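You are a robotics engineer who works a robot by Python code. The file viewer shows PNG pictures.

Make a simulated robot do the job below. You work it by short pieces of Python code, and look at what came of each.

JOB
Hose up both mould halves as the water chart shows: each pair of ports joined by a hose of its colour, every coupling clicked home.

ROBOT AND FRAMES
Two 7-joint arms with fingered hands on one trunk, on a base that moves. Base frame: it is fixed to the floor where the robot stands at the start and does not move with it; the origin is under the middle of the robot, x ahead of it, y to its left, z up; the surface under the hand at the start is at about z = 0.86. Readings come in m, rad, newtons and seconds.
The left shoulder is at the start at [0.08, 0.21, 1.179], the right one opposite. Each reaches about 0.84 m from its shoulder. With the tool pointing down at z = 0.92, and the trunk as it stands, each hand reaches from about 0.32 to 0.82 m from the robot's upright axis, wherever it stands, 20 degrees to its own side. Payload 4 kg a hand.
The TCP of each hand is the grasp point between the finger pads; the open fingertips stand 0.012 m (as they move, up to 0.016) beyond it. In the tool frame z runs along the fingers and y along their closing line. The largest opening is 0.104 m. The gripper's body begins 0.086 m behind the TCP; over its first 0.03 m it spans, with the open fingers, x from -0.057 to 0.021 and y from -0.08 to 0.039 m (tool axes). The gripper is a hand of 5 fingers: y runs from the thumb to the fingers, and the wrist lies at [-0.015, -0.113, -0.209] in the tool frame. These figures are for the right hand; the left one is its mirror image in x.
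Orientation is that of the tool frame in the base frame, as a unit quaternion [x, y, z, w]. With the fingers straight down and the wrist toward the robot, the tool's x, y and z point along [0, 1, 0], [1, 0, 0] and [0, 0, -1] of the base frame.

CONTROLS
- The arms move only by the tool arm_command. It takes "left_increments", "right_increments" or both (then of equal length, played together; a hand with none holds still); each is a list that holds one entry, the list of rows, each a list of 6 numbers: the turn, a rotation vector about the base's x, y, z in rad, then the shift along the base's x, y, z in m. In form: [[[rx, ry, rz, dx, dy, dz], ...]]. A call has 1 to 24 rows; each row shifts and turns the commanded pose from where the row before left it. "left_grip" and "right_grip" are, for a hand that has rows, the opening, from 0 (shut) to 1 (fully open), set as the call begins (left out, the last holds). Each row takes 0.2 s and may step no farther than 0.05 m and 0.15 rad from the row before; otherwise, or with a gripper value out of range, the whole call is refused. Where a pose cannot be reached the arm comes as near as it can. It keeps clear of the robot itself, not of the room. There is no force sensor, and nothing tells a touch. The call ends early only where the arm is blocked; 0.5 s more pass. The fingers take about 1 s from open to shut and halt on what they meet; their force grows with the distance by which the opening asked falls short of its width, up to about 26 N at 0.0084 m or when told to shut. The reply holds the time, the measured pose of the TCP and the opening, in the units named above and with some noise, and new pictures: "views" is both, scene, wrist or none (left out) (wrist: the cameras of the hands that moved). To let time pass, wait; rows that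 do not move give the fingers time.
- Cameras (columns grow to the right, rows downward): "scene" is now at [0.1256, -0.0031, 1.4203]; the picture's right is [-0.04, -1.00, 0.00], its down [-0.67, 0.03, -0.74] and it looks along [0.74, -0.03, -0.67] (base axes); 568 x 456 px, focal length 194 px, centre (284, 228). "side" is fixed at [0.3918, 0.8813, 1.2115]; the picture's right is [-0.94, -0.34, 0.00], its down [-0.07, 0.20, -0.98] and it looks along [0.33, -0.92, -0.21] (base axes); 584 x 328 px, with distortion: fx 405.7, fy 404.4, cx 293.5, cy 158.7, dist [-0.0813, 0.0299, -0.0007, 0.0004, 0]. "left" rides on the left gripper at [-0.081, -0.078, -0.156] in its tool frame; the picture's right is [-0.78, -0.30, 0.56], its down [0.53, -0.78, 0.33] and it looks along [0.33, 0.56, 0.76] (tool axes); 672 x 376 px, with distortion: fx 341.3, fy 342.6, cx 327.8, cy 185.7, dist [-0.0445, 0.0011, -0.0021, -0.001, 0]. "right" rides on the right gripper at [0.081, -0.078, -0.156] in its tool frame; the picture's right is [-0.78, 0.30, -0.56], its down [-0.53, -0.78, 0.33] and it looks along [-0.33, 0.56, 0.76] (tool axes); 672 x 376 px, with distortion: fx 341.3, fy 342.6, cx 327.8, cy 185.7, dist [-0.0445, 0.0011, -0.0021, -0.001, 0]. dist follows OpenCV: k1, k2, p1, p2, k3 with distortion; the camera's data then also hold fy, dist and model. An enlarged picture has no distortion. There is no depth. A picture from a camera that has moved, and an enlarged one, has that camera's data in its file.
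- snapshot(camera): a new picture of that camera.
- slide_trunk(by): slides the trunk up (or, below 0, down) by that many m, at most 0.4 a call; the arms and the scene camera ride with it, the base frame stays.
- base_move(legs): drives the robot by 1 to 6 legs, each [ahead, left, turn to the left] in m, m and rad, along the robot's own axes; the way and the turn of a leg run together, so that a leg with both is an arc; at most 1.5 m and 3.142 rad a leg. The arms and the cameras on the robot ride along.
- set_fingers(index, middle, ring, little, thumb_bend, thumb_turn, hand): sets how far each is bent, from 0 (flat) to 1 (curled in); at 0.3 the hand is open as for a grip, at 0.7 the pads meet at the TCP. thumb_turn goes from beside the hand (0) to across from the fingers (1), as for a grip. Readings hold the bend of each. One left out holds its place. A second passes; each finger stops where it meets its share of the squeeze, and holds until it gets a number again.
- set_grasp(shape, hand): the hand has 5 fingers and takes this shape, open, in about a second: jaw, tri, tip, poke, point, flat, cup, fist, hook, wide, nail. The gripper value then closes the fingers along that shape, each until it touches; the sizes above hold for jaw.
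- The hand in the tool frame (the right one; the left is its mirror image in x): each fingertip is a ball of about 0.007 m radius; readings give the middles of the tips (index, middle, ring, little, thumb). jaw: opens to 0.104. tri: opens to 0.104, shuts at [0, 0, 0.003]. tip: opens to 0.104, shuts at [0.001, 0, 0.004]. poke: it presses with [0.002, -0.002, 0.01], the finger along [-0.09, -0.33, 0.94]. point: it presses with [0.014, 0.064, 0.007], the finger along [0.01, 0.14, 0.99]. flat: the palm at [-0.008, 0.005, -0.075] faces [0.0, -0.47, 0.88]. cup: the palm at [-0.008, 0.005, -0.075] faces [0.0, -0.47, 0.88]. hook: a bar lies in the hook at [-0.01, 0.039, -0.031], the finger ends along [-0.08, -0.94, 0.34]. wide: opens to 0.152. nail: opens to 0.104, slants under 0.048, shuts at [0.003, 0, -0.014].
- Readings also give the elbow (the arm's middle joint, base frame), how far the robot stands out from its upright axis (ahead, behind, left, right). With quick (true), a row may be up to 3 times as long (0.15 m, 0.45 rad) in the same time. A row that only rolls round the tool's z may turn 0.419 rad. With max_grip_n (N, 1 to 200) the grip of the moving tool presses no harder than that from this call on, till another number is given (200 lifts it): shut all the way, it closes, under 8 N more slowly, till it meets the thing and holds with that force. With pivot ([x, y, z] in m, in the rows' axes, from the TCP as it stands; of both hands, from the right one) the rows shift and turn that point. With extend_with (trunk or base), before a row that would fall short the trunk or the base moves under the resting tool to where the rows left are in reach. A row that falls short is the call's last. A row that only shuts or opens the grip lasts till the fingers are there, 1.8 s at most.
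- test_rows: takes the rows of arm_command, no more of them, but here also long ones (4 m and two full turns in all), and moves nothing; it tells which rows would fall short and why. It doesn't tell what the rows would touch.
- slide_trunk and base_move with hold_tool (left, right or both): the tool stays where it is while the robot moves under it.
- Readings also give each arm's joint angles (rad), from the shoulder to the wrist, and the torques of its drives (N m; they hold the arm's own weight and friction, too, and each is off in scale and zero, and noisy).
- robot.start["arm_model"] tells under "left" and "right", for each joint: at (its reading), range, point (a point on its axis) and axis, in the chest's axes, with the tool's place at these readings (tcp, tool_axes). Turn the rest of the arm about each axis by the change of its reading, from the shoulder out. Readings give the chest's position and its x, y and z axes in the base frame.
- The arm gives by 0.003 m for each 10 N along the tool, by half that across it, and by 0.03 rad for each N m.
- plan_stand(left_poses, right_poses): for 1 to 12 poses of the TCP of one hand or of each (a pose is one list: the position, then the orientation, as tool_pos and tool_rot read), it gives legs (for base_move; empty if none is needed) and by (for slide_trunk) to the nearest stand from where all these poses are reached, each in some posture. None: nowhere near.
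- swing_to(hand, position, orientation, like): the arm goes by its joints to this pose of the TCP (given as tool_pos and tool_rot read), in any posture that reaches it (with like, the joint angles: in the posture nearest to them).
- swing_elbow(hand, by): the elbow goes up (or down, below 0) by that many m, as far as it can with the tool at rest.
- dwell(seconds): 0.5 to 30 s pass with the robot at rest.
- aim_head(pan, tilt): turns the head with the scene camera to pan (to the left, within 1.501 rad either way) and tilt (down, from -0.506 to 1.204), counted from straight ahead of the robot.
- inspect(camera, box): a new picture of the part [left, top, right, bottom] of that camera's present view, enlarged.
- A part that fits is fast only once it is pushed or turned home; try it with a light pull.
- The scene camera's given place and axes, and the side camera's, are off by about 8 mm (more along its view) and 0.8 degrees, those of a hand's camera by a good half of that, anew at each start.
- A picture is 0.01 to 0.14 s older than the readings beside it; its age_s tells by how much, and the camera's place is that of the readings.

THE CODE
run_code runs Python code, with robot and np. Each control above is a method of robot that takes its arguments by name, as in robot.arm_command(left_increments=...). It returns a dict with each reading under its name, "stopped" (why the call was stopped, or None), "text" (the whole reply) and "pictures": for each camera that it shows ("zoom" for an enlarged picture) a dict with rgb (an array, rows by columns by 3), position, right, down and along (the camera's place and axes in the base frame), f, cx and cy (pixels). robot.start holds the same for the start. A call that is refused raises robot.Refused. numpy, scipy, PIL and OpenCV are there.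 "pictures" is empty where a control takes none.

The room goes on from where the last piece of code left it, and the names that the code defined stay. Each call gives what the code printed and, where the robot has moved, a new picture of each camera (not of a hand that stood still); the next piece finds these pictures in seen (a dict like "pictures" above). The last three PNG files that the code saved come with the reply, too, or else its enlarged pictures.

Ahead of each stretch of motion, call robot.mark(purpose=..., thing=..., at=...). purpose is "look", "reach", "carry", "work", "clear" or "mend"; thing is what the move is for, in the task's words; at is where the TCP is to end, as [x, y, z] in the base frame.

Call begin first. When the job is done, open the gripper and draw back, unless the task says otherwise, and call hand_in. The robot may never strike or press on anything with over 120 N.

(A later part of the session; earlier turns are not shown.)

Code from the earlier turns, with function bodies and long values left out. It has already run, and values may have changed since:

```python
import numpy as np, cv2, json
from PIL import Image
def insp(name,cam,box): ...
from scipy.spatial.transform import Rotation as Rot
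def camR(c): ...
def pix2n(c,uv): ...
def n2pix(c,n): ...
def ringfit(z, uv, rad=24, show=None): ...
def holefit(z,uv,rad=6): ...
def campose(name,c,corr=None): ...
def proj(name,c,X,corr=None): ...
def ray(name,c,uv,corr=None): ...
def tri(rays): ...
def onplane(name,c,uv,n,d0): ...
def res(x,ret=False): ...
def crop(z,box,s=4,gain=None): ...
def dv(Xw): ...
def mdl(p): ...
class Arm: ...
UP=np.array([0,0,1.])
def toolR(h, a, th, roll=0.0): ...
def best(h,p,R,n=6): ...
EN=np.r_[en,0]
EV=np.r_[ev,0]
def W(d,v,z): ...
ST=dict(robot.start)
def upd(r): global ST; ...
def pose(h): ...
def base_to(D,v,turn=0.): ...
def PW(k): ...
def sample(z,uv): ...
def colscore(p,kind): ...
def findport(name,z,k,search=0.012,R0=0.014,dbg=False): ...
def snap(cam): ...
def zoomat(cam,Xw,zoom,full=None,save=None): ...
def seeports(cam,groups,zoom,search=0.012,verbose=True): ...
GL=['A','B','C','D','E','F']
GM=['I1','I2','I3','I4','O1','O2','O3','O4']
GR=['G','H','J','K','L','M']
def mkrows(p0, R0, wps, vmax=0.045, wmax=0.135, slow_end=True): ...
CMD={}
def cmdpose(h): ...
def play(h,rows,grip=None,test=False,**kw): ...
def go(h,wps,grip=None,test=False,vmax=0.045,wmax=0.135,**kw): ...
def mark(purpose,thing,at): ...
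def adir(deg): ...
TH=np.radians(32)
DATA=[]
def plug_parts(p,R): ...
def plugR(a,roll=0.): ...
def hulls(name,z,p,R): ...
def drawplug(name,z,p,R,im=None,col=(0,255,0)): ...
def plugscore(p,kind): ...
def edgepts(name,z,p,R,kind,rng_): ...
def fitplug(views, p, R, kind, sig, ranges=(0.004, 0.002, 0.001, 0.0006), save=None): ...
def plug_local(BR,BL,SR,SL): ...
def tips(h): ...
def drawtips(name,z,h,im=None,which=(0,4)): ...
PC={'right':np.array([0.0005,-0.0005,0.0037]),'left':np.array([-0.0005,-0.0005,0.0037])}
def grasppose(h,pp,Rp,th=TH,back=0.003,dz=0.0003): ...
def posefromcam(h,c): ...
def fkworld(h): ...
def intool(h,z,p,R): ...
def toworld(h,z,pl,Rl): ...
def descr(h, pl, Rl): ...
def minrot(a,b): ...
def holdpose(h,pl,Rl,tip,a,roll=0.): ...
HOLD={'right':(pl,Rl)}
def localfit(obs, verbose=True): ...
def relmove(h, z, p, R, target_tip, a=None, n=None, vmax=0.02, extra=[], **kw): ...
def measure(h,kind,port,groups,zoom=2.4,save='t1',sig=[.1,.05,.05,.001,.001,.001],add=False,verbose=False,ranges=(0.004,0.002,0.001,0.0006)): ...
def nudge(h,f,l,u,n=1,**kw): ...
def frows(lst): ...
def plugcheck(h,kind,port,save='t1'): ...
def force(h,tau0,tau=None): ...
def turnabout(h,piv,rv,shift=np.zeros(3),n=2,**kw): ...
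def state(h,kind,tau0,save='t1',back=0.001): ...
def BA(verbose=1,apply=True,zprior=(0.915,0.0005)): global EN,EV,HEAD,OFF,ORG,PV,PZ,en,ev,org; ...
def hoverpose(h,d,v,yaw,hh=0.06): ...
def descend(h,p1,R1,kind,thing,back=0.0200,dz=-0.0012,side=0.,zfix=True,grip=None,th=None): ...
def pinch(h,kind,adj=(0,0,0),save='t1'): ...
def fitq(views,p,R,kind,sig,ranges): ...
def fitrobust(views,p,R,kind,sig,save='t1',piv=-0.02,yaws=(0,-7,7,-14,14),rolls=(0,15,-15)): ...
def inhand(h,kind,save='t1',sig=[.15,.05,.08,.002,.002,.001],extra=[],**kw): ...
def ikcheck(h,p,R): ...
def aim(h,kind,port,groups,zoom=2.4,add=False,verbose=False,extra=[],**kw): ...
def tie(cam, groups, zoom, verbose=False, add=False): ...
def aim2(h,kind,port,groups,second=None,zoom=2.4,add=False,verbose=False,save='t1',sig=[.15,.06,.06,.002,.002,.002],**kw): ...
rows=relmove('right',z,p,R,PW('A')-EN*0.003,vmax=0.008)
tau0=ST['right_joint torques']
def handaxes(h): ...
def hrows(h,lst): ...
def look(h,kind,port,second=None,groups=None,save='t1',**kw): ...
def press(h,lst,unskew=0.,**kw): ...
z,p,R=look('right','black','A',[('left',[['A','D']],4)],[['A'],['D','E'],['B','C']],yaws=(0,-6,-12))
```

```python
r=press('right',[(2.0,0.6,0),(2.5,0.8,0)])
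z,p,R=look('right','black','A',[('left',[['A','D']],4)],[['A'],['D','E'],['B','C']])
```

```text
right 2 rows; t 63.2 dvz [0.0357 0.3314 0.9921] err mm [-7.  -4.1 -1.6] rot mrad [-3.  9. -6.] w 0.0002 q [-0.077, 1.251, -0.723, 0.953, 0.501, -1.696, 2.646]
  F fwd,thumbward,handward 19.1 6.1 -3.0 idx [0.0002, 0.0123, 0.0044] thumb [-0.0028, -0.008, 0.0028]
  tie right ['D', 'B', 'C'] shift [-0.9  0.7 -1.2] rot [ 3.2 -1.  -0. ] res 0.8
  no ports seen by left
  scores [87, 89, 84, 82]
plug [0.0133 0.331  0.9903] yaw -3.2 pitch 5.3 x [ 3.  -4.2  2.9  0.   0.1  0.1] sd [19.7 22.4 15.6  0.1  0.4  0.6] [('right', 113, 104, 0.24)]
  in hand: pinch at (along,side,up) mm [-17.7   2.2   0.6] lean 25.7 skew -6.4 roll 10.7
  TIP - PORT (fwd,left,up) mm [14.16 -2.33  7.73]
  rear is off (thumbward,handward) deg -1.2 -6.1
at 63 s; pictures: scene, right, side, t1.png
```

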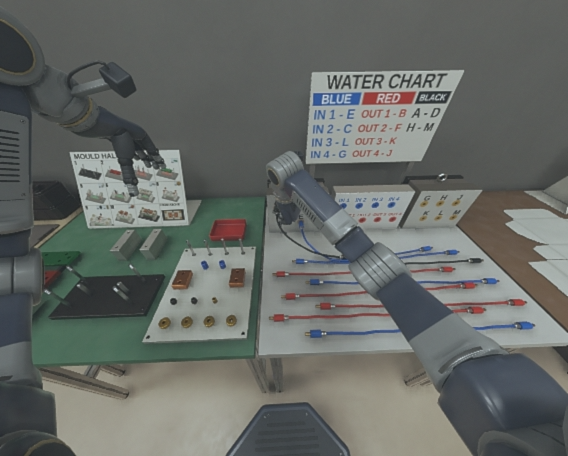

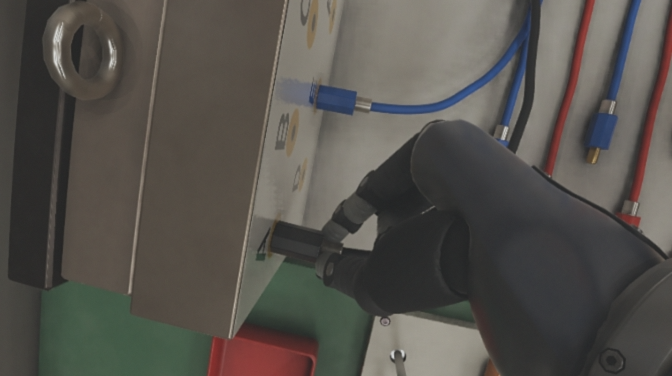

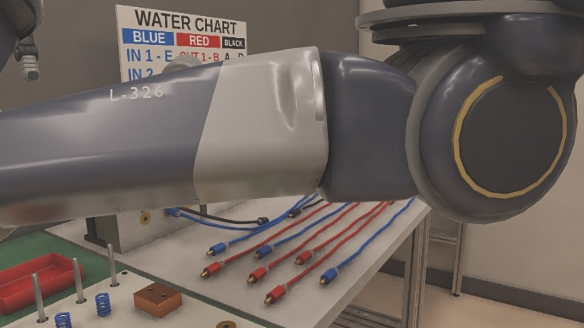

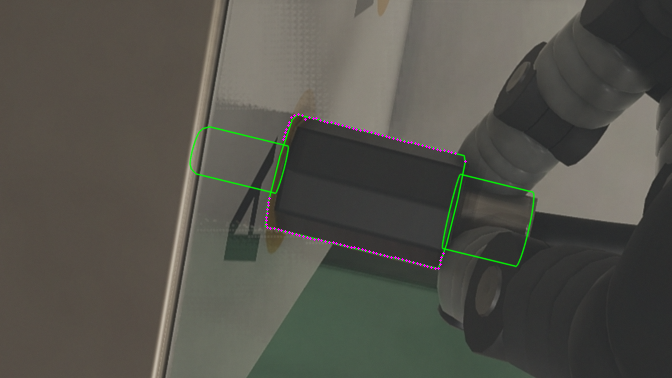

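```python
def seatpic(h,port,save='t1',others=()):
    z=zoomat(h,PW(port)-EN*0.018,3.5); ims=[z['rgb']]+[zoomat(c,PW(port)-EN*0.018,5 if c in('left','right') else 6)['rgb'] for c in others]
    H_=max(i.shape[0] for i in ims); Image.fromarray(np.hstack([np.pad(i,((0,H_-i.shape[0]),(0,0),(0,0))) for i in ims])).save(save+'.png')
    et,eu=handaxes(h); F_=force(h,tau0)[0]@np.array([EN,EV,UP])
    print('  F fwd,thumbward,handward',round(F_@EN,1),round(F_@et,1),round(F_@eu,1),'idx',ST[h+'_fingertips'][0],'thumb',ST[h+'_fingertips'][4])
mark('work','light pull on the black coupling in A',cmdpose('right')[0]-EN*0.013)
r=press('right',[(-5,-4,0.5),(-4.5,-2.5,0.5),(-4,0,0)])
seatpic('right','A',others=['left'])
```

```text
right 3 rows; t 64.4 dvz [0.0394 0.329  0.9897] err mm [ 2.8 -1.  -0.3] rot mrad [-4. -5. -4.] w 0.0001 q [-0.054, 1.218, -0.724, 1.026, 0.487, -1.712, 2.662]
  F fwd,thumbward,handward -4.7 -0.5 -0.9 idx [0.0029, 0.0098, 0.0042] thumb [-0.0003, -0.0096, 0.0029]
at 64 s; pictures: scene, right, side, t1.png
```

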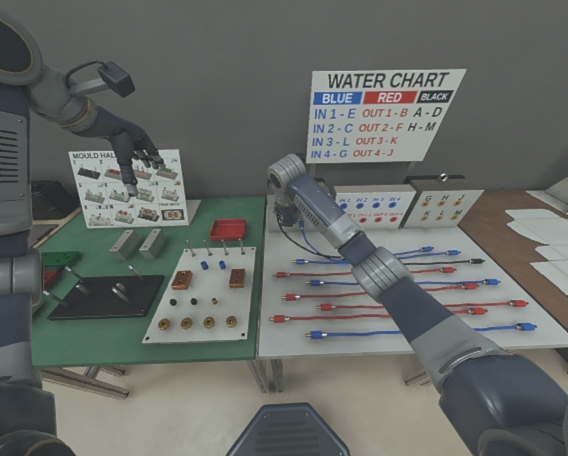

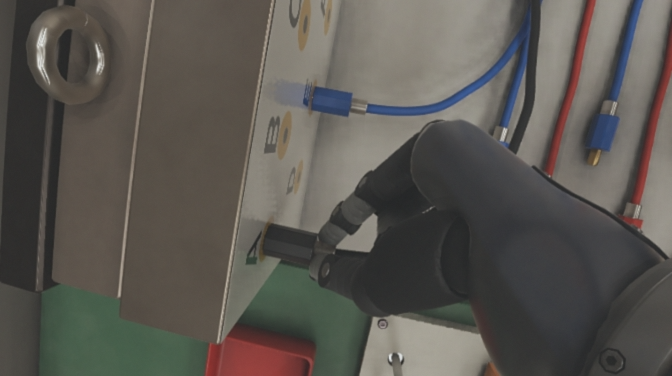

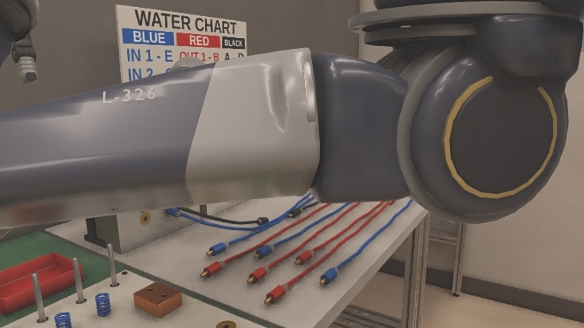

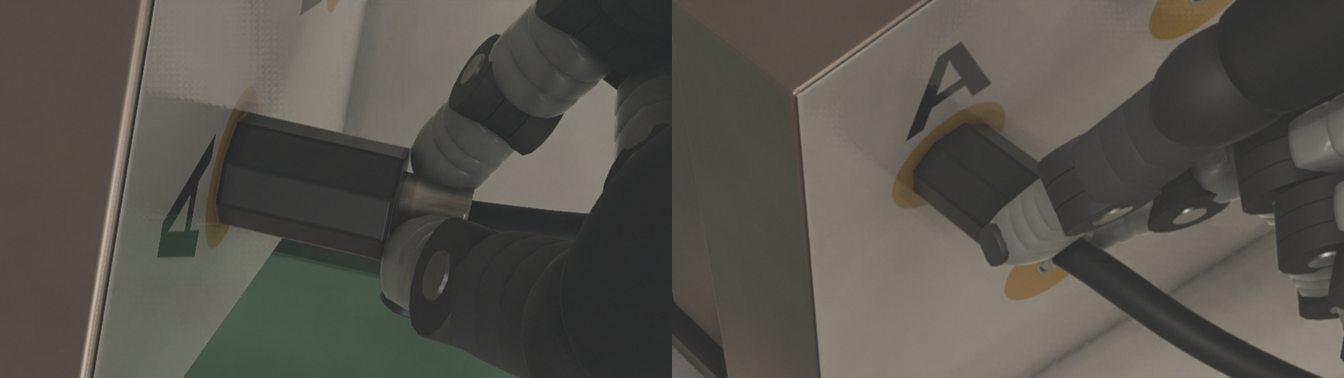

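```python
def rel(x,y,z):
    bx,by,hd=ST['robot x, y, heading']; return np.array([bx+x*np.cos(hd)-y*np.sin(hd),by+x*np.sin(hd)+y*np.cos(hd),z])
def release(h,port,thing,wps,out=0.035,grip=0.25,**kw):
    et,eu=handaxes(h); p0,R0=cmdpose(h)
    mark('clear',thing,wps[-1][0] if wps else p0+eu*out)
    a=np.array(hrows(h,[(2,0,0),(0,0,0)])); p1=p0+a[:,3:].sum(0)
    rows=np.vstack([a,mkrows(p1,R0,[(p1+eu*out-EN*0.012,R0)]+list(wps),kw.pop('vmax',0.04))])
    return play(h,rows,grip=grip,**kw)
park=(rel(0.46,-0.20,1.13),toolR('right',adir(85),TH))
r=release('right','A','black coupling in port A',[(W(.13,.24,1.09),toolR('right',adir(35),TH,np.radians(20))),park])
def overview(save='t1'):
    a=zoomat('scene',W(.17,.15,.88),3.0); b=zoomat('side',W(.15,.1,.88),2.2)
    Image.fromarray(cv2.resize(np.hstack([a['rgb'],np.pad(b['rgb'],((0,456-b['rgb'].shape[0]),(0,0),(0,0)))]),None,fx=1.5,fy=1.5,interpolation=cv2.INTER_CUBIC)).save(save+'.png')
overview()
```

```text
right 17 rows; t 69.0 dvz [0.2422 0.1262 1.1293] err mm [-0.1  0.4 -0.7] rot mrad [ 2. -5. -4.] w 0.027 q [1.004, 1.197, -0.696, 1.977, 1.306, -1.677, 0.946]
at 69 s; pictures: scene, right, side, t1.png
```

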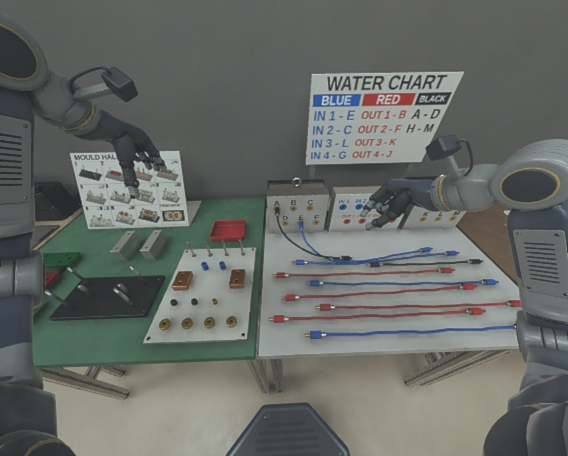

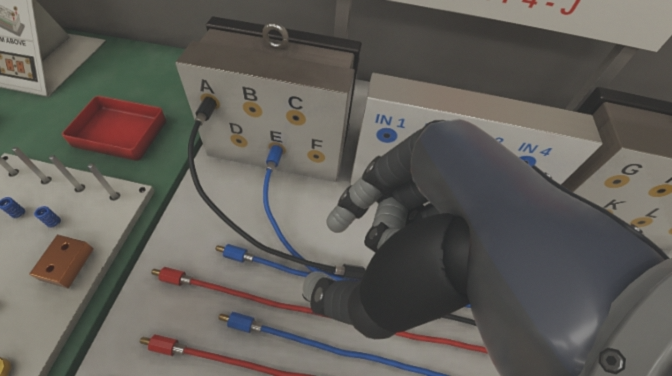

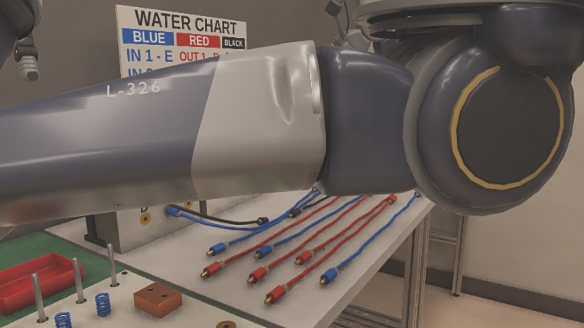

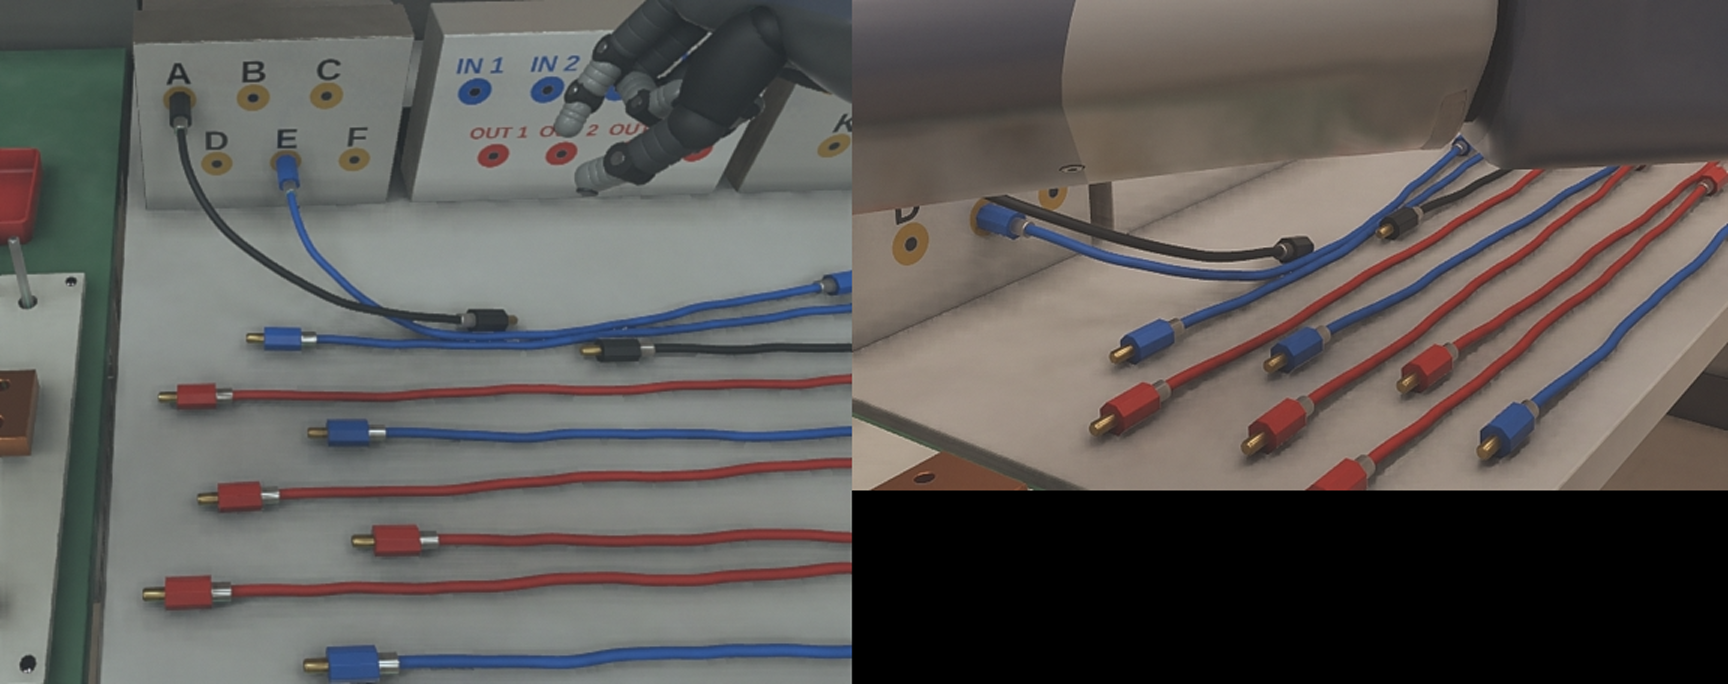

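```python
mark('reach','right coupling of the black hose',W(.145,.11,.875))
r=upd(robot.set_grasp(shape='tip',hand='left'))
r=base_to(0.705,-0.07); CMD.clear(); STAND=2
obs=seeports('scene',[GL,GM,GR],6,verbose=False)+seeports('left',[GL,GM],2.5,verbose=False)+seeports('right',[GM,GR],2.5,verbose=False)+seeports('side',[GL,GM,GR],4,verbose=False)
print([(o[0],o[2]) for o in obs])
for o in obs: DATA.append((STAND,o,0.35))
BA()
sc=snap('scene')
zs=zoomat('scene',W(.145,.09,.87),6); zd=zoomat('side',W(.145,.09,.87),6); zl=zoomat('left',W(.145,.09,.87),4)
Image.fromarray(np.hstack([np.pad(i['rgb'],((0,456-i['rgb'].shape[0]),(0,0),(0,0))) for i in (zs,zd,zl)])).save('t1.png')
```

```text
base at [ 0.7041 -0.065 ] turn 0.0038
[('scene', 'B'), ('scene', 'C'), ('scene', 'D'), ('scene', 'F'), ('scene', 'I1'), ('scene', 'I2'), ('scene', 'I3'), ('scene', 'I4'), ('scene', 'O1'), ('scene', 'O2'), ('scene', 'O3'), ('scene', 'O4'), ('scene', 'G'), ('scene', 'H'), ('scene', 'J'), ('scene', 'K'), ('scene', 'L'), ('scene', 'M'), ('left', 'B'), ('left', 'C'), ('left', 'D'), ('left', 'F'), ('left', 'I1'), ('left', 'I2'), ('left', 'I3'), ('left', 'I4'), ('left', 'O1'), ('left', 'O2'), ('left', 'O3'), ('left', 'O4'), ('right', 'I1'), ('right', 'I2'), ('right', 'I3'), ('right', 'I4'), ('right', 'O1'), ('right', 'O2'), ('right', 'O3'), ('right', 'O4'), ('right', 'G'), ('right', 'H'), ('right', 'K'), ('side', 'B'), ('side', 'C'), ('side', 'D'), ('side', 'F'), ('side', 'I1'), ('side', 'I2'), ('side', 'I3'), ('side', 'I4'), ('side', 'O1'), ('side', 'O2'), ('side', 'O3'), ('side', 'O4'), ('side', 'G'), ('side', 'K'), ('side', 'L'), ('side', 'M')]
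rms 0.32 scene [ 0.8746 -0.0382  0.9152 -0.219   0.9999 -0.0001] sd [0.0007 0.0006 0.0005 0.0014 0.0008 0.0001]
scene [-5.2 -5.1  8.2 -2.4  2.7 13.5] sd [1.4 1.3 1.1 1.  1.1 0.9]
left [-1.   4.7  2.5  4.4 -2.9 -3.4] sd [1.6 1.2 1.4 0.8 0.9 0.9]
right [ 6.3  5.1  3.5 -3.1  0.6 -0.7] sd [0.9 0.9 1.3 0.5 0.5 0.6]
side [-3.4  3.6  7.5  0.3  1.3 -3.1] sd [1.4 1.8 1.8 1.9 1.6 1.4]
stands [[-0.0, 0.2, 0.0], [0.2, -0.3, -0.0], [-0.2, 0.2, 0.0]]
at 83 s; pictures: scene, right, left, side, t1.png
```

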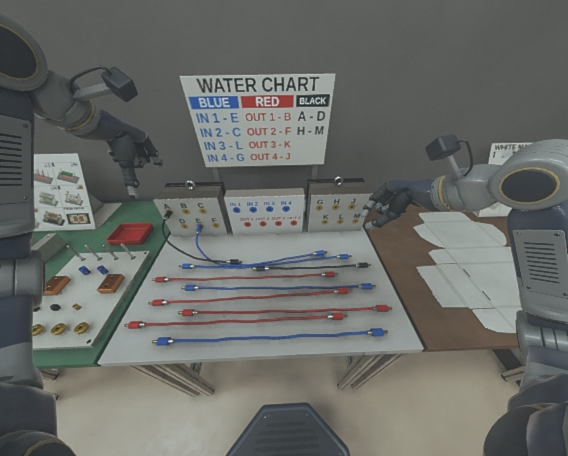

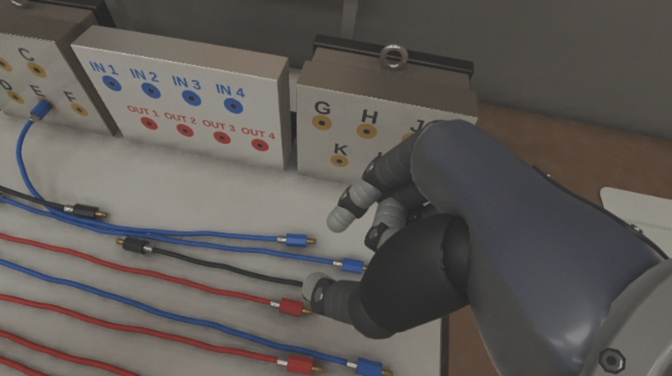

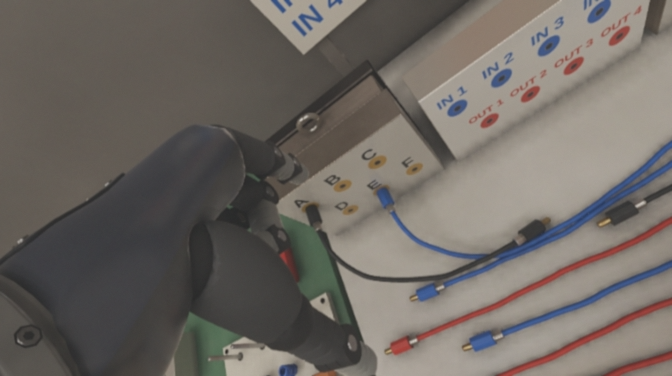

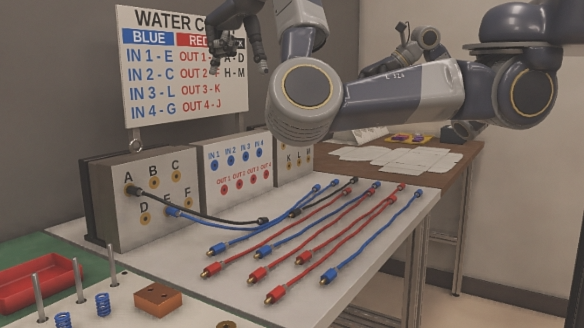

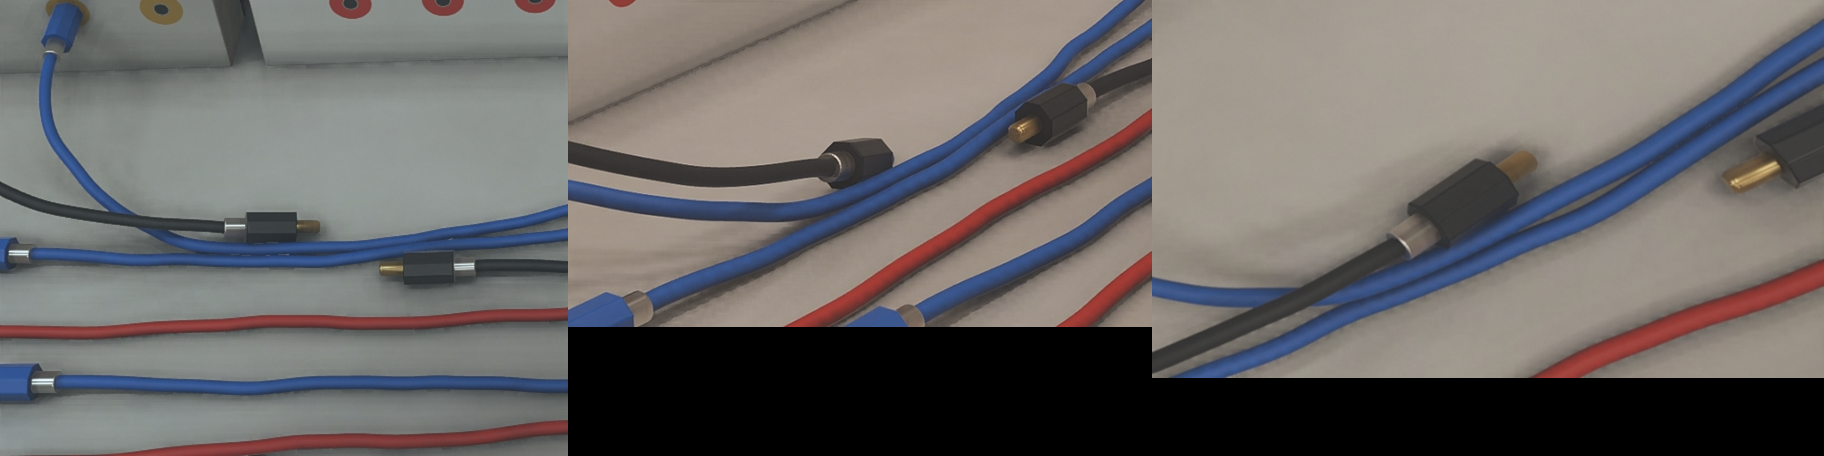

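```python
pc=tri([ray('scene',zs,(271,226)),ray('side',zd,(862-568,162)),ray('left',zl,(1463-1152,202))])
pf=tri([ray('scene',zs,(225,226)),ray('side',zd,(828-568,167)),ray('left',zl,(1400-1152,246))])
print(dv(pc),dv(pf))
p1,R1=fitrobust([('left',zl),('scene',zs),('side',zd)],pc,plugR(pc-pf),'black',[.3,.15,.1,.003,.003,.003],yaws=(0,),rolls=(0,15,-15))
print(dv(p1-R1[:,0]*0.02))
def curve3d(n1,z1,uv1,n2,z2,poly2):
    # point of view 1 against a polyline of view 2
    p,d=ray(n1,z1,uv1); best=None; poly2=np.array(poly2,float)
    t=np.linspace(0,len(poly2)-1,200); q=np.c_[np.interp(t,np.arange(len(poly2)),poly2[:,0]),np.interp(t,np.arange(len(poly2)),poly2[:,1])]
    for uv in q:
        r2=ray(n2,z2,uv); X_=tri([(p,d),r2]); e=np.linalg.norm(np.cross(X_-p,d))
        if best is None or e<best[0]: best=(e,X_)
    return dv(best[1])
h1s=[(x-568,y) for x,y in [(568,190),(660,204),(740,212),(800,210),(850,195),(900,170),(950,148),(1000,112)]]
h2s=[(x-568,y) for x,y in [(660,297),(740,264),(800,237),(860,207),(920,178),(960,156)]]
for uv in [(150,228),(190,243),(230,246),(270,248)]: print('h1',curve3d('scene',zs,uv,'side',zd,h1s))
for uv in [(150,258),(230,261),(270,262)]: print('h2',curve3d('scene',zs,uv,'side',zd,h2s))
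```

```text
[0.1483 0.0963 0.8735] [0.1524 0.121  0.8803]
  scores [101, 101, 100, 100]
plug [0.148  0.0978 0.8733] yaw -78.5 pitch -16.1 x [ 0.1 -0.1 -0.1 -0.   0.  -0. ] sd [25.2  6.9  4.1  0.1  0.1  0.1] [('left', 128, 121, 0.17), ('scene', 83, 51, 0.65), ('side', 51, 45, 0.27)]
[0.1519 0.1167 0.8788]
h1 [0.1486 0.1645 0.877 ]
h1 [0.156  0.1414 0.8714]
h1 [0.1567 0.119  0.8683]
h1 [0.1593 0.0956 0.8686]
h2 [0.1612 0.1645 0.8657]
h2 [0.166  0.1177 0.8667]
h2 [0.168  0.0945 0.8671]
at 83 s; pictures: t1.png
```

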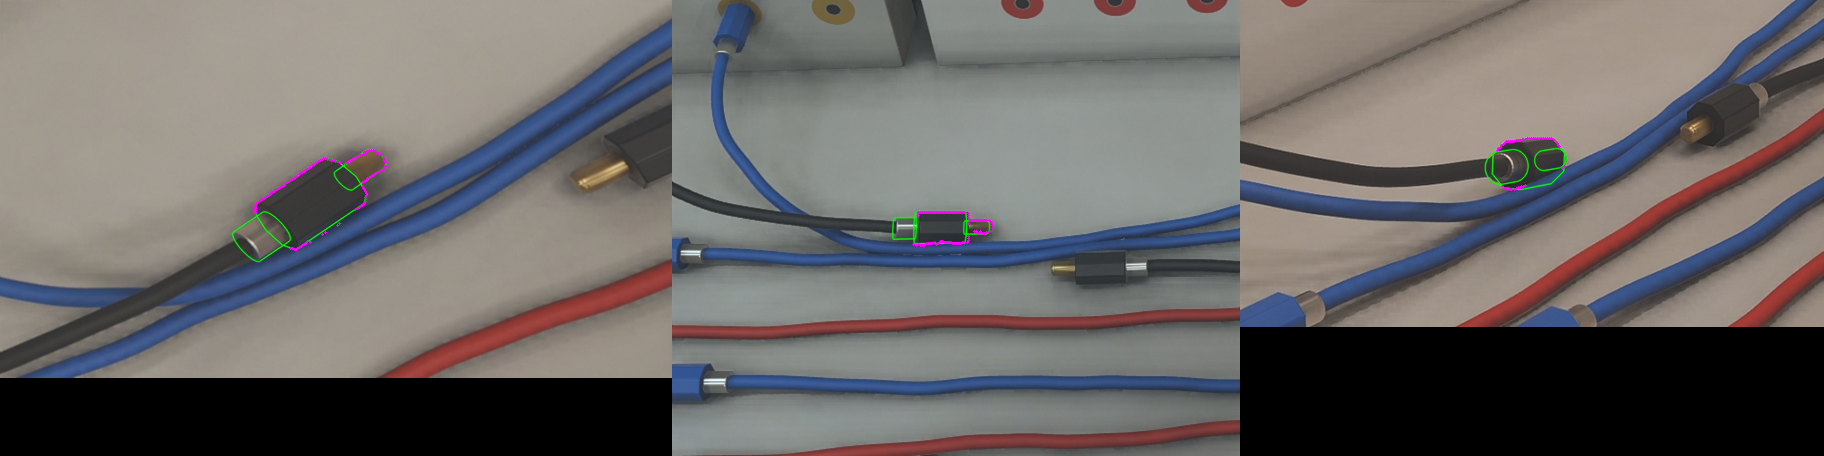

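```python
def grasppose(h,pp,Rp,th=TH,back=0.020,dz=0.,roll=0.):
    a=Rp[:,0].copy(); Rg=toolR(h,a,th,roll)
    return pp-a*back+UP*dz-Rg@PC[h],Rg
pg,Rg=grasppose('left',p1,R1,roll=np.radians(15))
ph=pg+UP*0.05-R1[:,0]*0.008
mark('reach','right coupling of the black hose',pg)
go('left',[(ph,Rg)],test=True)
r=go('left',[(ph,Rg)],grip=0.23)
print(ST['left_fingertips'])
obs=seeports('left',[['C','F'],['I1','I2','O1','O2']],2.2,verbose=True)
for o in obs: DATA.append((STAND,o,0.35))
zl=zoomat('left',p1,4)
pA,RA=fitrobust([('left',zl)],p1,R1,'black',[.1,.02,.02,.002,.002,.001],yaws=(0,),rolls=(0,),save='t1')
ims=[]
for cam,zo in(('left',2.8),('scene',6),('side',6)):
    z=zoomat(cam,pose('left')[0],zo); im=drawtips(cam,z,'left'); ims.append(np.pad(im,((0,456-im.shape[0]),(0,0),(0,0))))
Image.fromarray(np.hstack(ims)).save('t2.png')
```

```text
8 every row is in reach
left fingertips at the last pose, as now bent (base frame): [[0.806, 0.118, 0.919], [0.756, 0.137, 0.978], [0.753, 0.155, 0.982], [0.751, 0.167, 0.986], [0.692, 0.112, 0.949]]
left 8 rows; t 86.8 dvz [0.1575 0.1249 0.9359] err mm [-5.  -1.   1.7] rot mrad [ 5.  1. -0.] w 0.0243 q [0.766, 1.073, -1.119, 1.587, 0.869, -1.541, 0.949]
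[[-0.0003, 0.0187, 0.0037], [0.0093, -0.0039, -0.0475], [0.0255, -0.0065, -0.0555], [0.0358, -0.0083, -0.0621], [-0.0004, -0.0202, 0.0033]]
left C [ 0.19 -0.26] 13.55 50 0.04
left F [ 0.1  -0.56] 13.49 72 0.04
left O1 [-0.45 -0.51] 13.47 72 0.04
  scores [77, 81]
plug [0.148  0.0964 0.8731] yaw -78.3 pitch -16.3 x [-1.6  0.4  0.6 -0.1 -0.1  0.2] sd [27.9  9.8  3.   0.2  0.1  0.6] [('left', 121, 113, 0.36)]
at 87 s; pictures: scene, left, side, t1.png, t2.png
```

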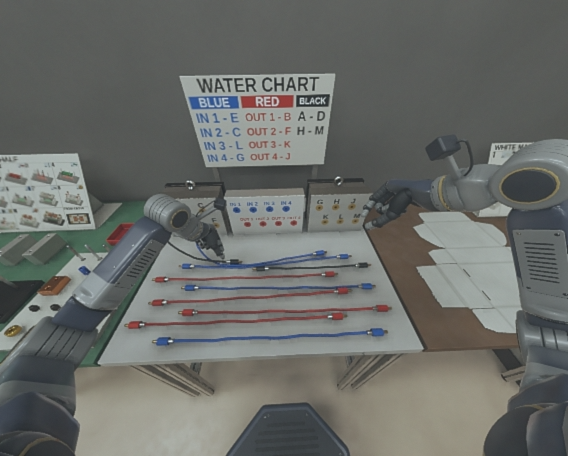

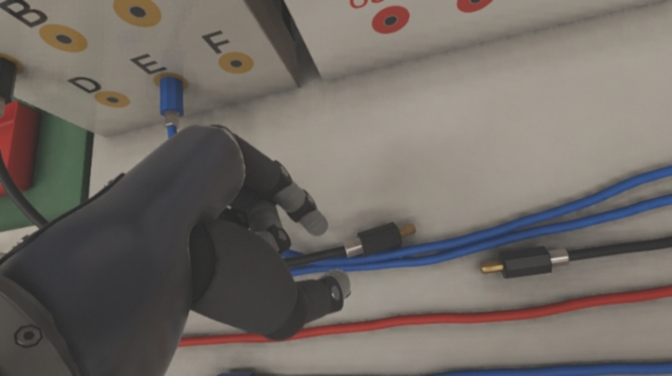

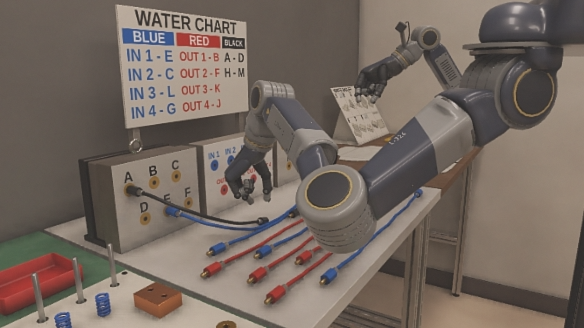

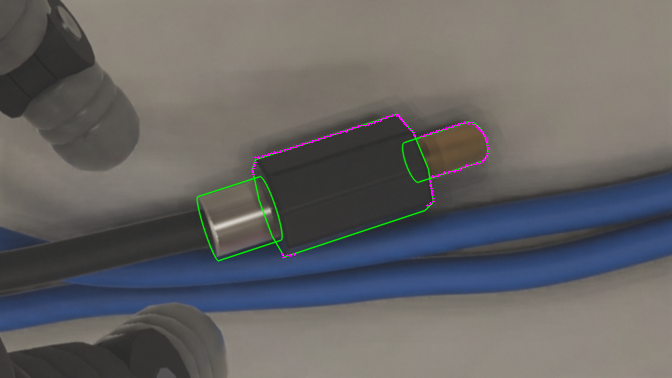

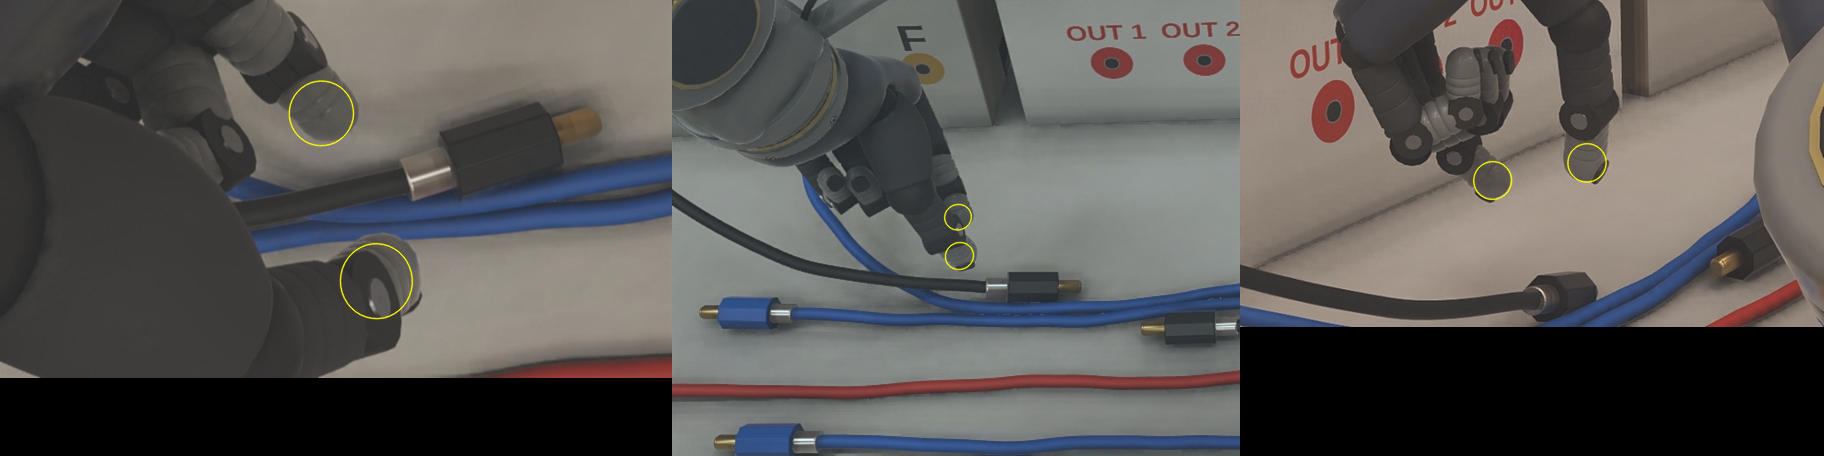

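```python
CMD['left']=(pose('left')[0],cmdpose('left')[1])
pm_=(p1+pA)/2
pg,Rg=grasppose('left',pm_,R1,roll=np.radians(15),dz=-0.0008,back=0.0205)
r=go('left',[(pg+UP*0.02,Rg),(pg,Rg)],vmax=0.02)
def stereo(h,p,R,kind,cams,sig=[.1,.04,.04,.002,.002,.002],save='t1',**kw):
    z=zoomat(h,p,3.6); views=[(h,z)]+[(c,zoomat(c,p,6 if c in('scene','side') else 5)) for c in cams]
    kw.setdefault('yaws',(0,)); kw.setdefault('rolls',(0,))
    p,R=fitrobust(views,p,R,kind,sig,save=save,**kw)
    HOLD[h]=intool(h,z,p,R); descr(h,*HOLD[h]); return z,p,R
z,p,R=stereo('left',pm_,R1,'black',['scene'])
zd=zoomat('side',p,6); im=drawtips('side',zd,'left',drawplug('side',zd,p,R))
Image.fromarray(cv2.resize(im[60:270,150:480],None,fx=3,fy=3,interpolation=cv2.INTER_CUBIC)).save('t2.png')
```

```text
left 4 rows; t 88.0 dvz [0.1471 0.1164 0.8804] err mm [ 4.  -1.8 -0.9] rot mrad [ 5.  4. -1.] w 0.0243 q [0.75, 0.97, -1.176, 1.511, 0.775, -1.422, 0.92]
  scores [85, 86]
plug [0.1457 0.0999 0.871 ] yaw -83.3 pitch -12.1 x [ 6.1 -2.1 -0.6  0.   0.  -0.1] sd [27.6 10.4  3.6  0.1  0.1  0.2] [('left', 118, 100, 0.22), ('scene', 79, 63, 0.25)]
  in hand: pinch at (along,side,up) mm [-17.2   0.7   2.9] lean 28.9 skew -5.6 roll -14.1
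at 88 s; pictures: scene, left, side, t1.png, t2.png
```

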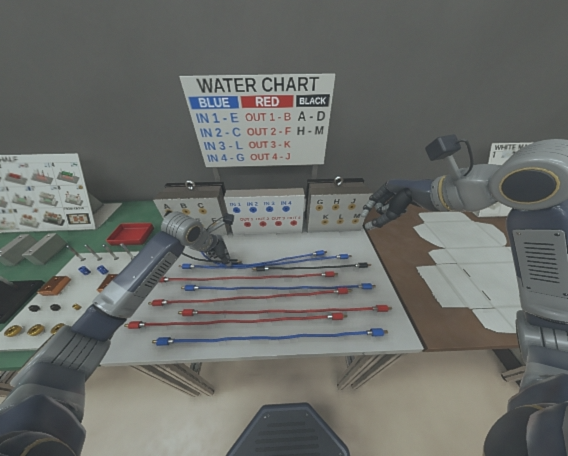

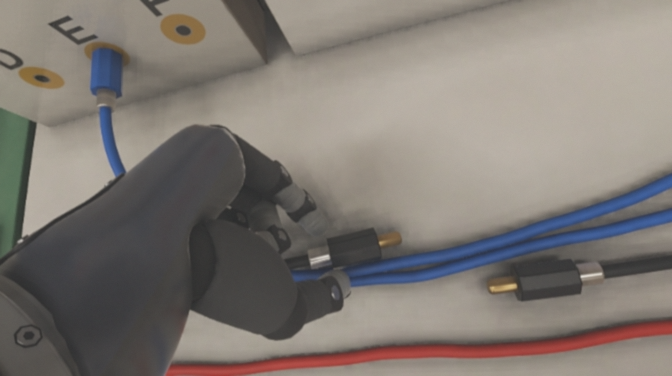

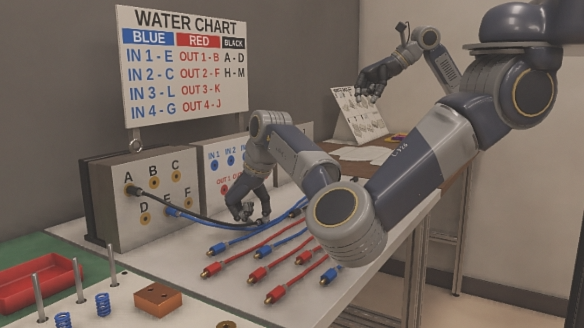

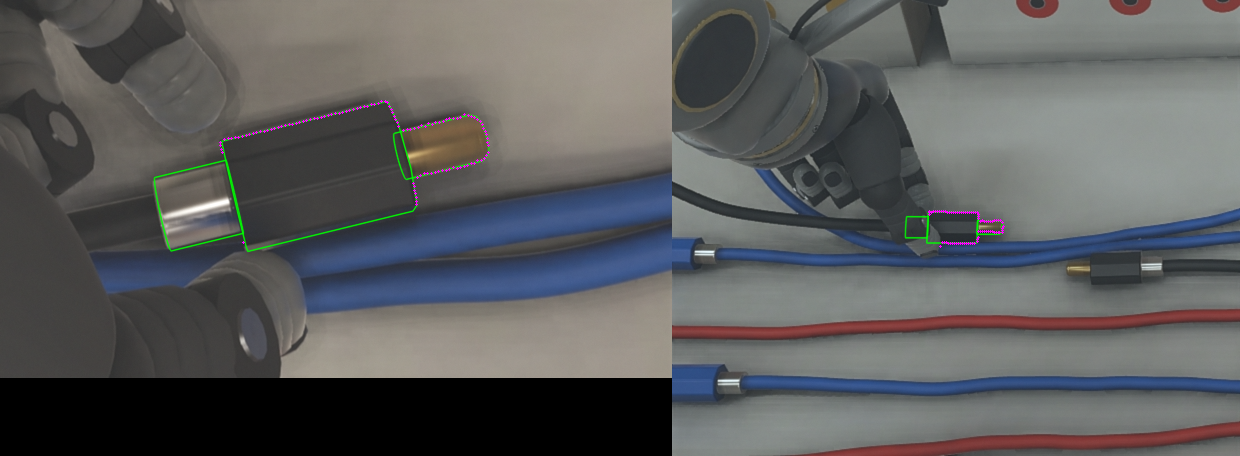

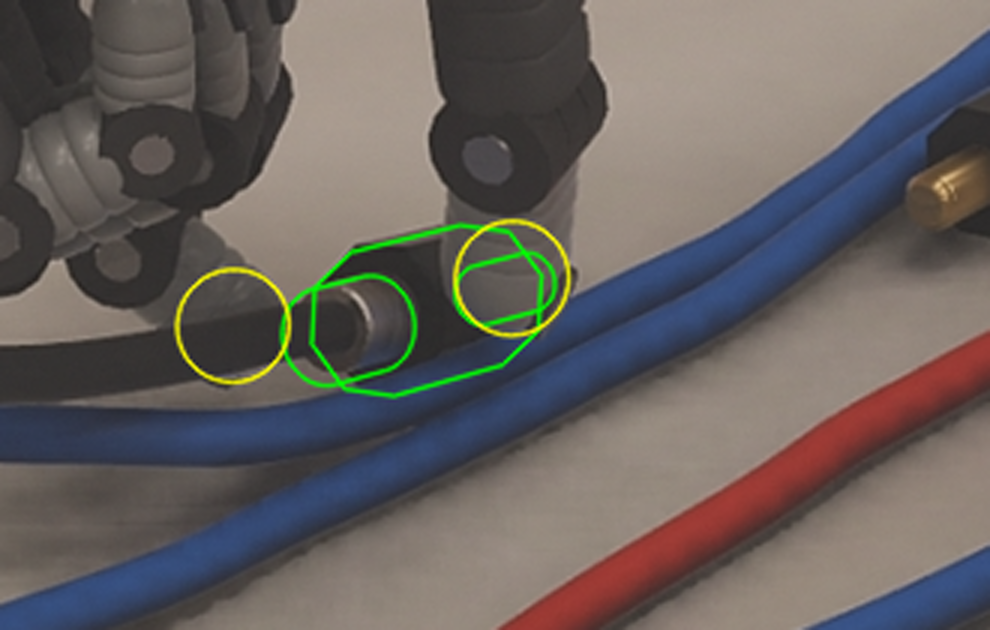

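```python
pc_,Rc=cmdpose('left'); CMD['left']=(pc_+(4.0*EN+0.3*EV-1.2*UP)/1000,Rc)
z,p,R=stereo('left',p1,R1,'black',['scene'],sig=[.05,.005,.005,.002,.002,.001])
def pincherr(h,z,p,R,back=0.0205,dz=0.):
    pt,Rt=posefromcam(h,z); return (p-R[:,0]*back+UP*dz)-(pt+Rt@PC[h])
e=pincherr('left',z,p,R); print('need',(np.array([EN,EV,UP])@e*1000).round(1))
```

```text
scores [22, 23]
plug [0.1469 0.0993 0.8726] yaw -79.5 pitch -16.3 x [-1.8  0.8 -5.   0.   0.1 -0.1] sd [28.8  4.6  3.9  0.1  0.1  0.2] [('left', 72, 35, 1.13), ('scene', 80, 68, 0.31)]
  in hand: pinch at (along,side,up) mm [-17.1   3.1   0.1] lean 32.0 skew -0.9 roll -11.5
need [-3.7  2.6  1. ]
at 88 s; pictures: t1.png
```

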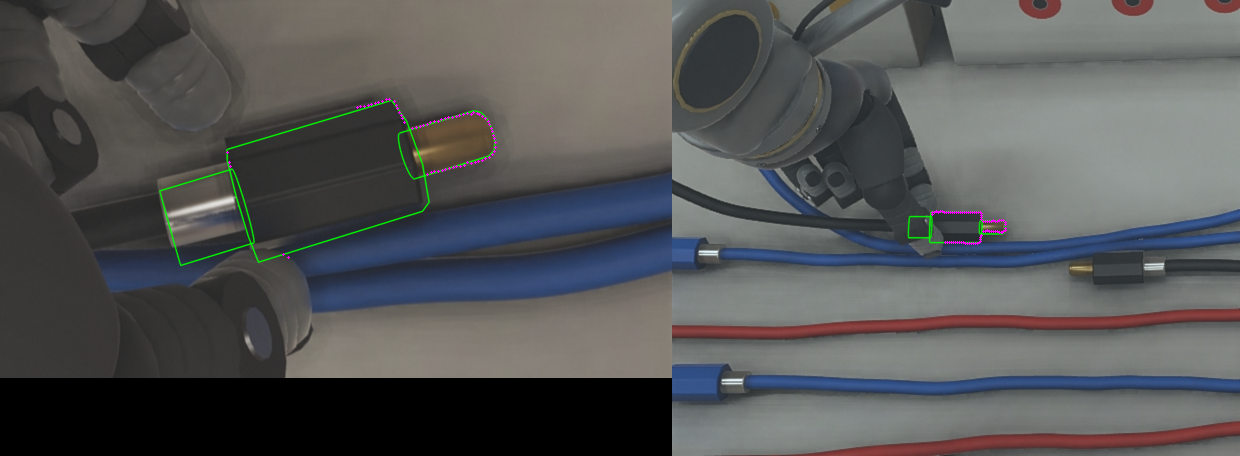

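```python
z,p,R=stereo('left',W(.146,.099,.872),plugR(adir(-82)*np.cos(.23)-UP*np.sin(.23)),'black',['scene','side'],sig=[.2,.05,.05,.002,.002,.002],rolls=(0,15,-15))
e=pincherr('left',z,p,R,dz=-0.0005); print('need',(np.array([EN,EV,UP])@e*1000).round(1))
```

```text
scores [81, 81, 77, 85]
plug [0.1458 0.0998 0.8716] yaw -83.0 pitch -12.5 x [ 6.2 -1.6 -1.1  0.   0.  -0. ] sd [28.8  8.6  3.1  0.1  0.1  0.2] [('left', 116, 99, 0.22), ('scene', 76, 58, 0.41), ('side', 33, 21, 0.91)]
  in hand: pinch at (along,side,up) mm [-17.1   0.9   2.2] lean 29.3 skew -5.2 roll -11.7
need [-1.5  3.6 -1.9]
at 88 s; pictures: t1.png
```

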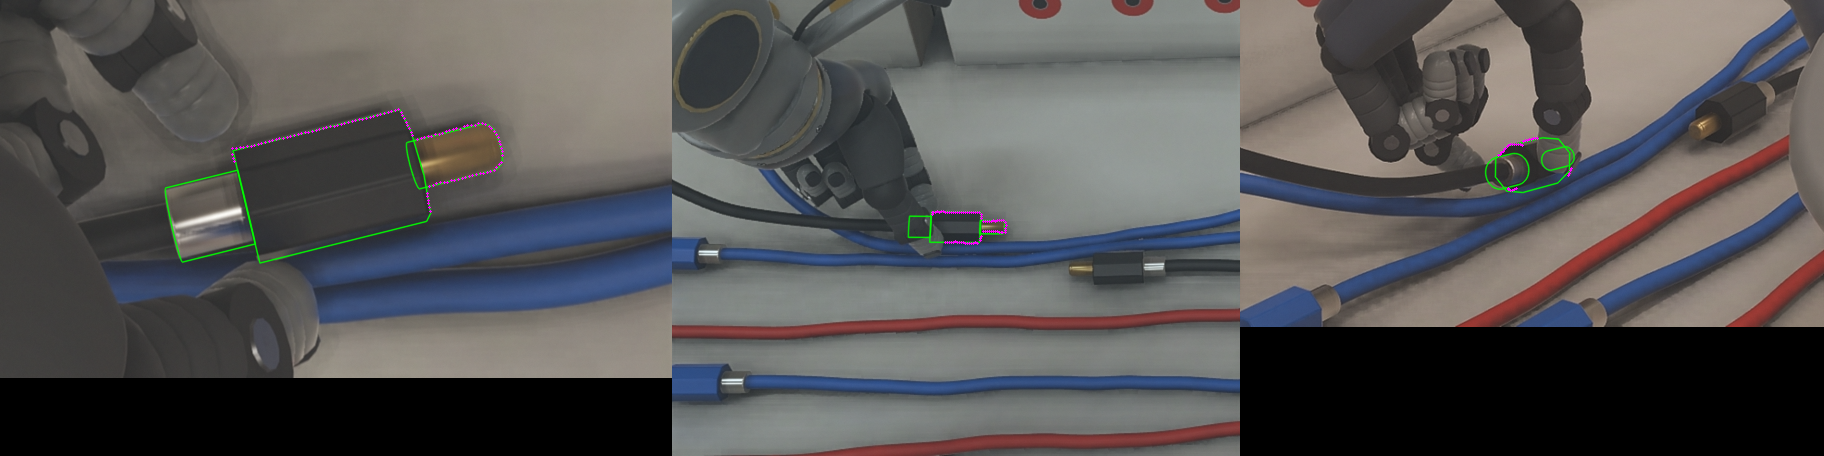

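```python
GRIPN=12
def pinch(h,kind,e,save='t1',cams=()):
    pw,Rw=pose(h)
    if np.linalg.norm(e)>0.0012: play(h,[[0,0,0,*e]])
    else: e=np.zeros(3)
    play(h,[[0]*6],grip=0.0,max_grip_n=GRIPN)
    print('  tips',ST[h+'_fingertips'][0],ST[h+'_fingertips'][4])
    pl,Rl=HOLD[h]; pl=pl-Rw.T@e; pl=pl-np.array([0,1,0])*((pl+Rl[:,0]*-0.02)[1]-PC[h][1]); HOLD[h]=(pl,Rl)
    c=snap(h); p,R=toworld(h,c,pl,Rl)
    return stereo(h,p,R,kind,list(cams),sig=[.15,.03,.08,.002,.002,.001],save=save,yaws=(0,-7,7),rolls=(0,15,-15))
z,p,R=pinch('left','black',(-2.3*EN+3.3*EV-1.5*UP)/1000,cams=['scene'])
zd=zoomat('side',p,6); im=drawtips('side',zd,'left',drawplug('side',zd,p,R))
Image.fromarray(cv2.resize(np.vstack([zd['rgb'][90:240,170:430],im[90:240,170:430]]),None,fx=3,fy=3,interpolation=cv2.INTER_CUBIC)).save('t2.png')
```

```text
left 1 rows; t 88.6 dvz [0.149  0.1195 0.8808] err mm [ 0.3 -2.3  2.2] rot mrad [ 5.  1. -0.] w 0.0243 q [0.766, 0.963, -1.18, 1.525, 0.773, -1.424, 0.915]
left 1 rows; t 90.1 dvz [0.1488 0.1194 0.8808] err mm [ 0.6 -2.4  2.2] rot mrad [ 5.  1. -0.] w 0.009 q [0.764, 0.963, -1.18, 1.525, 0.773, -1.426, 0.915]
  tips [-0.0002, 0.0095, 0.0044] [0.0002, -0.0122, 0.0024]
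  scores [87, 81, 75, 83]
plug [0.1486 0.0976 0.8737] yaw -81.4 pitch -16.6 x [ 2.5  7.2  2.1 -0.  -0.   0.1] sd [27.4  8.6  3.3  0.1  0.1  0.2] [('left', 112, 103, 0.16), ('scene', 81, 62, 0.27)]
  in hand: pinch at (along,side,up) mm [-21.3   1.2  -2.7] lean 32.8 skew -2.5 roll -13.5
at 90 s; pictures: scene, left, side, t1.png, t2.png
```

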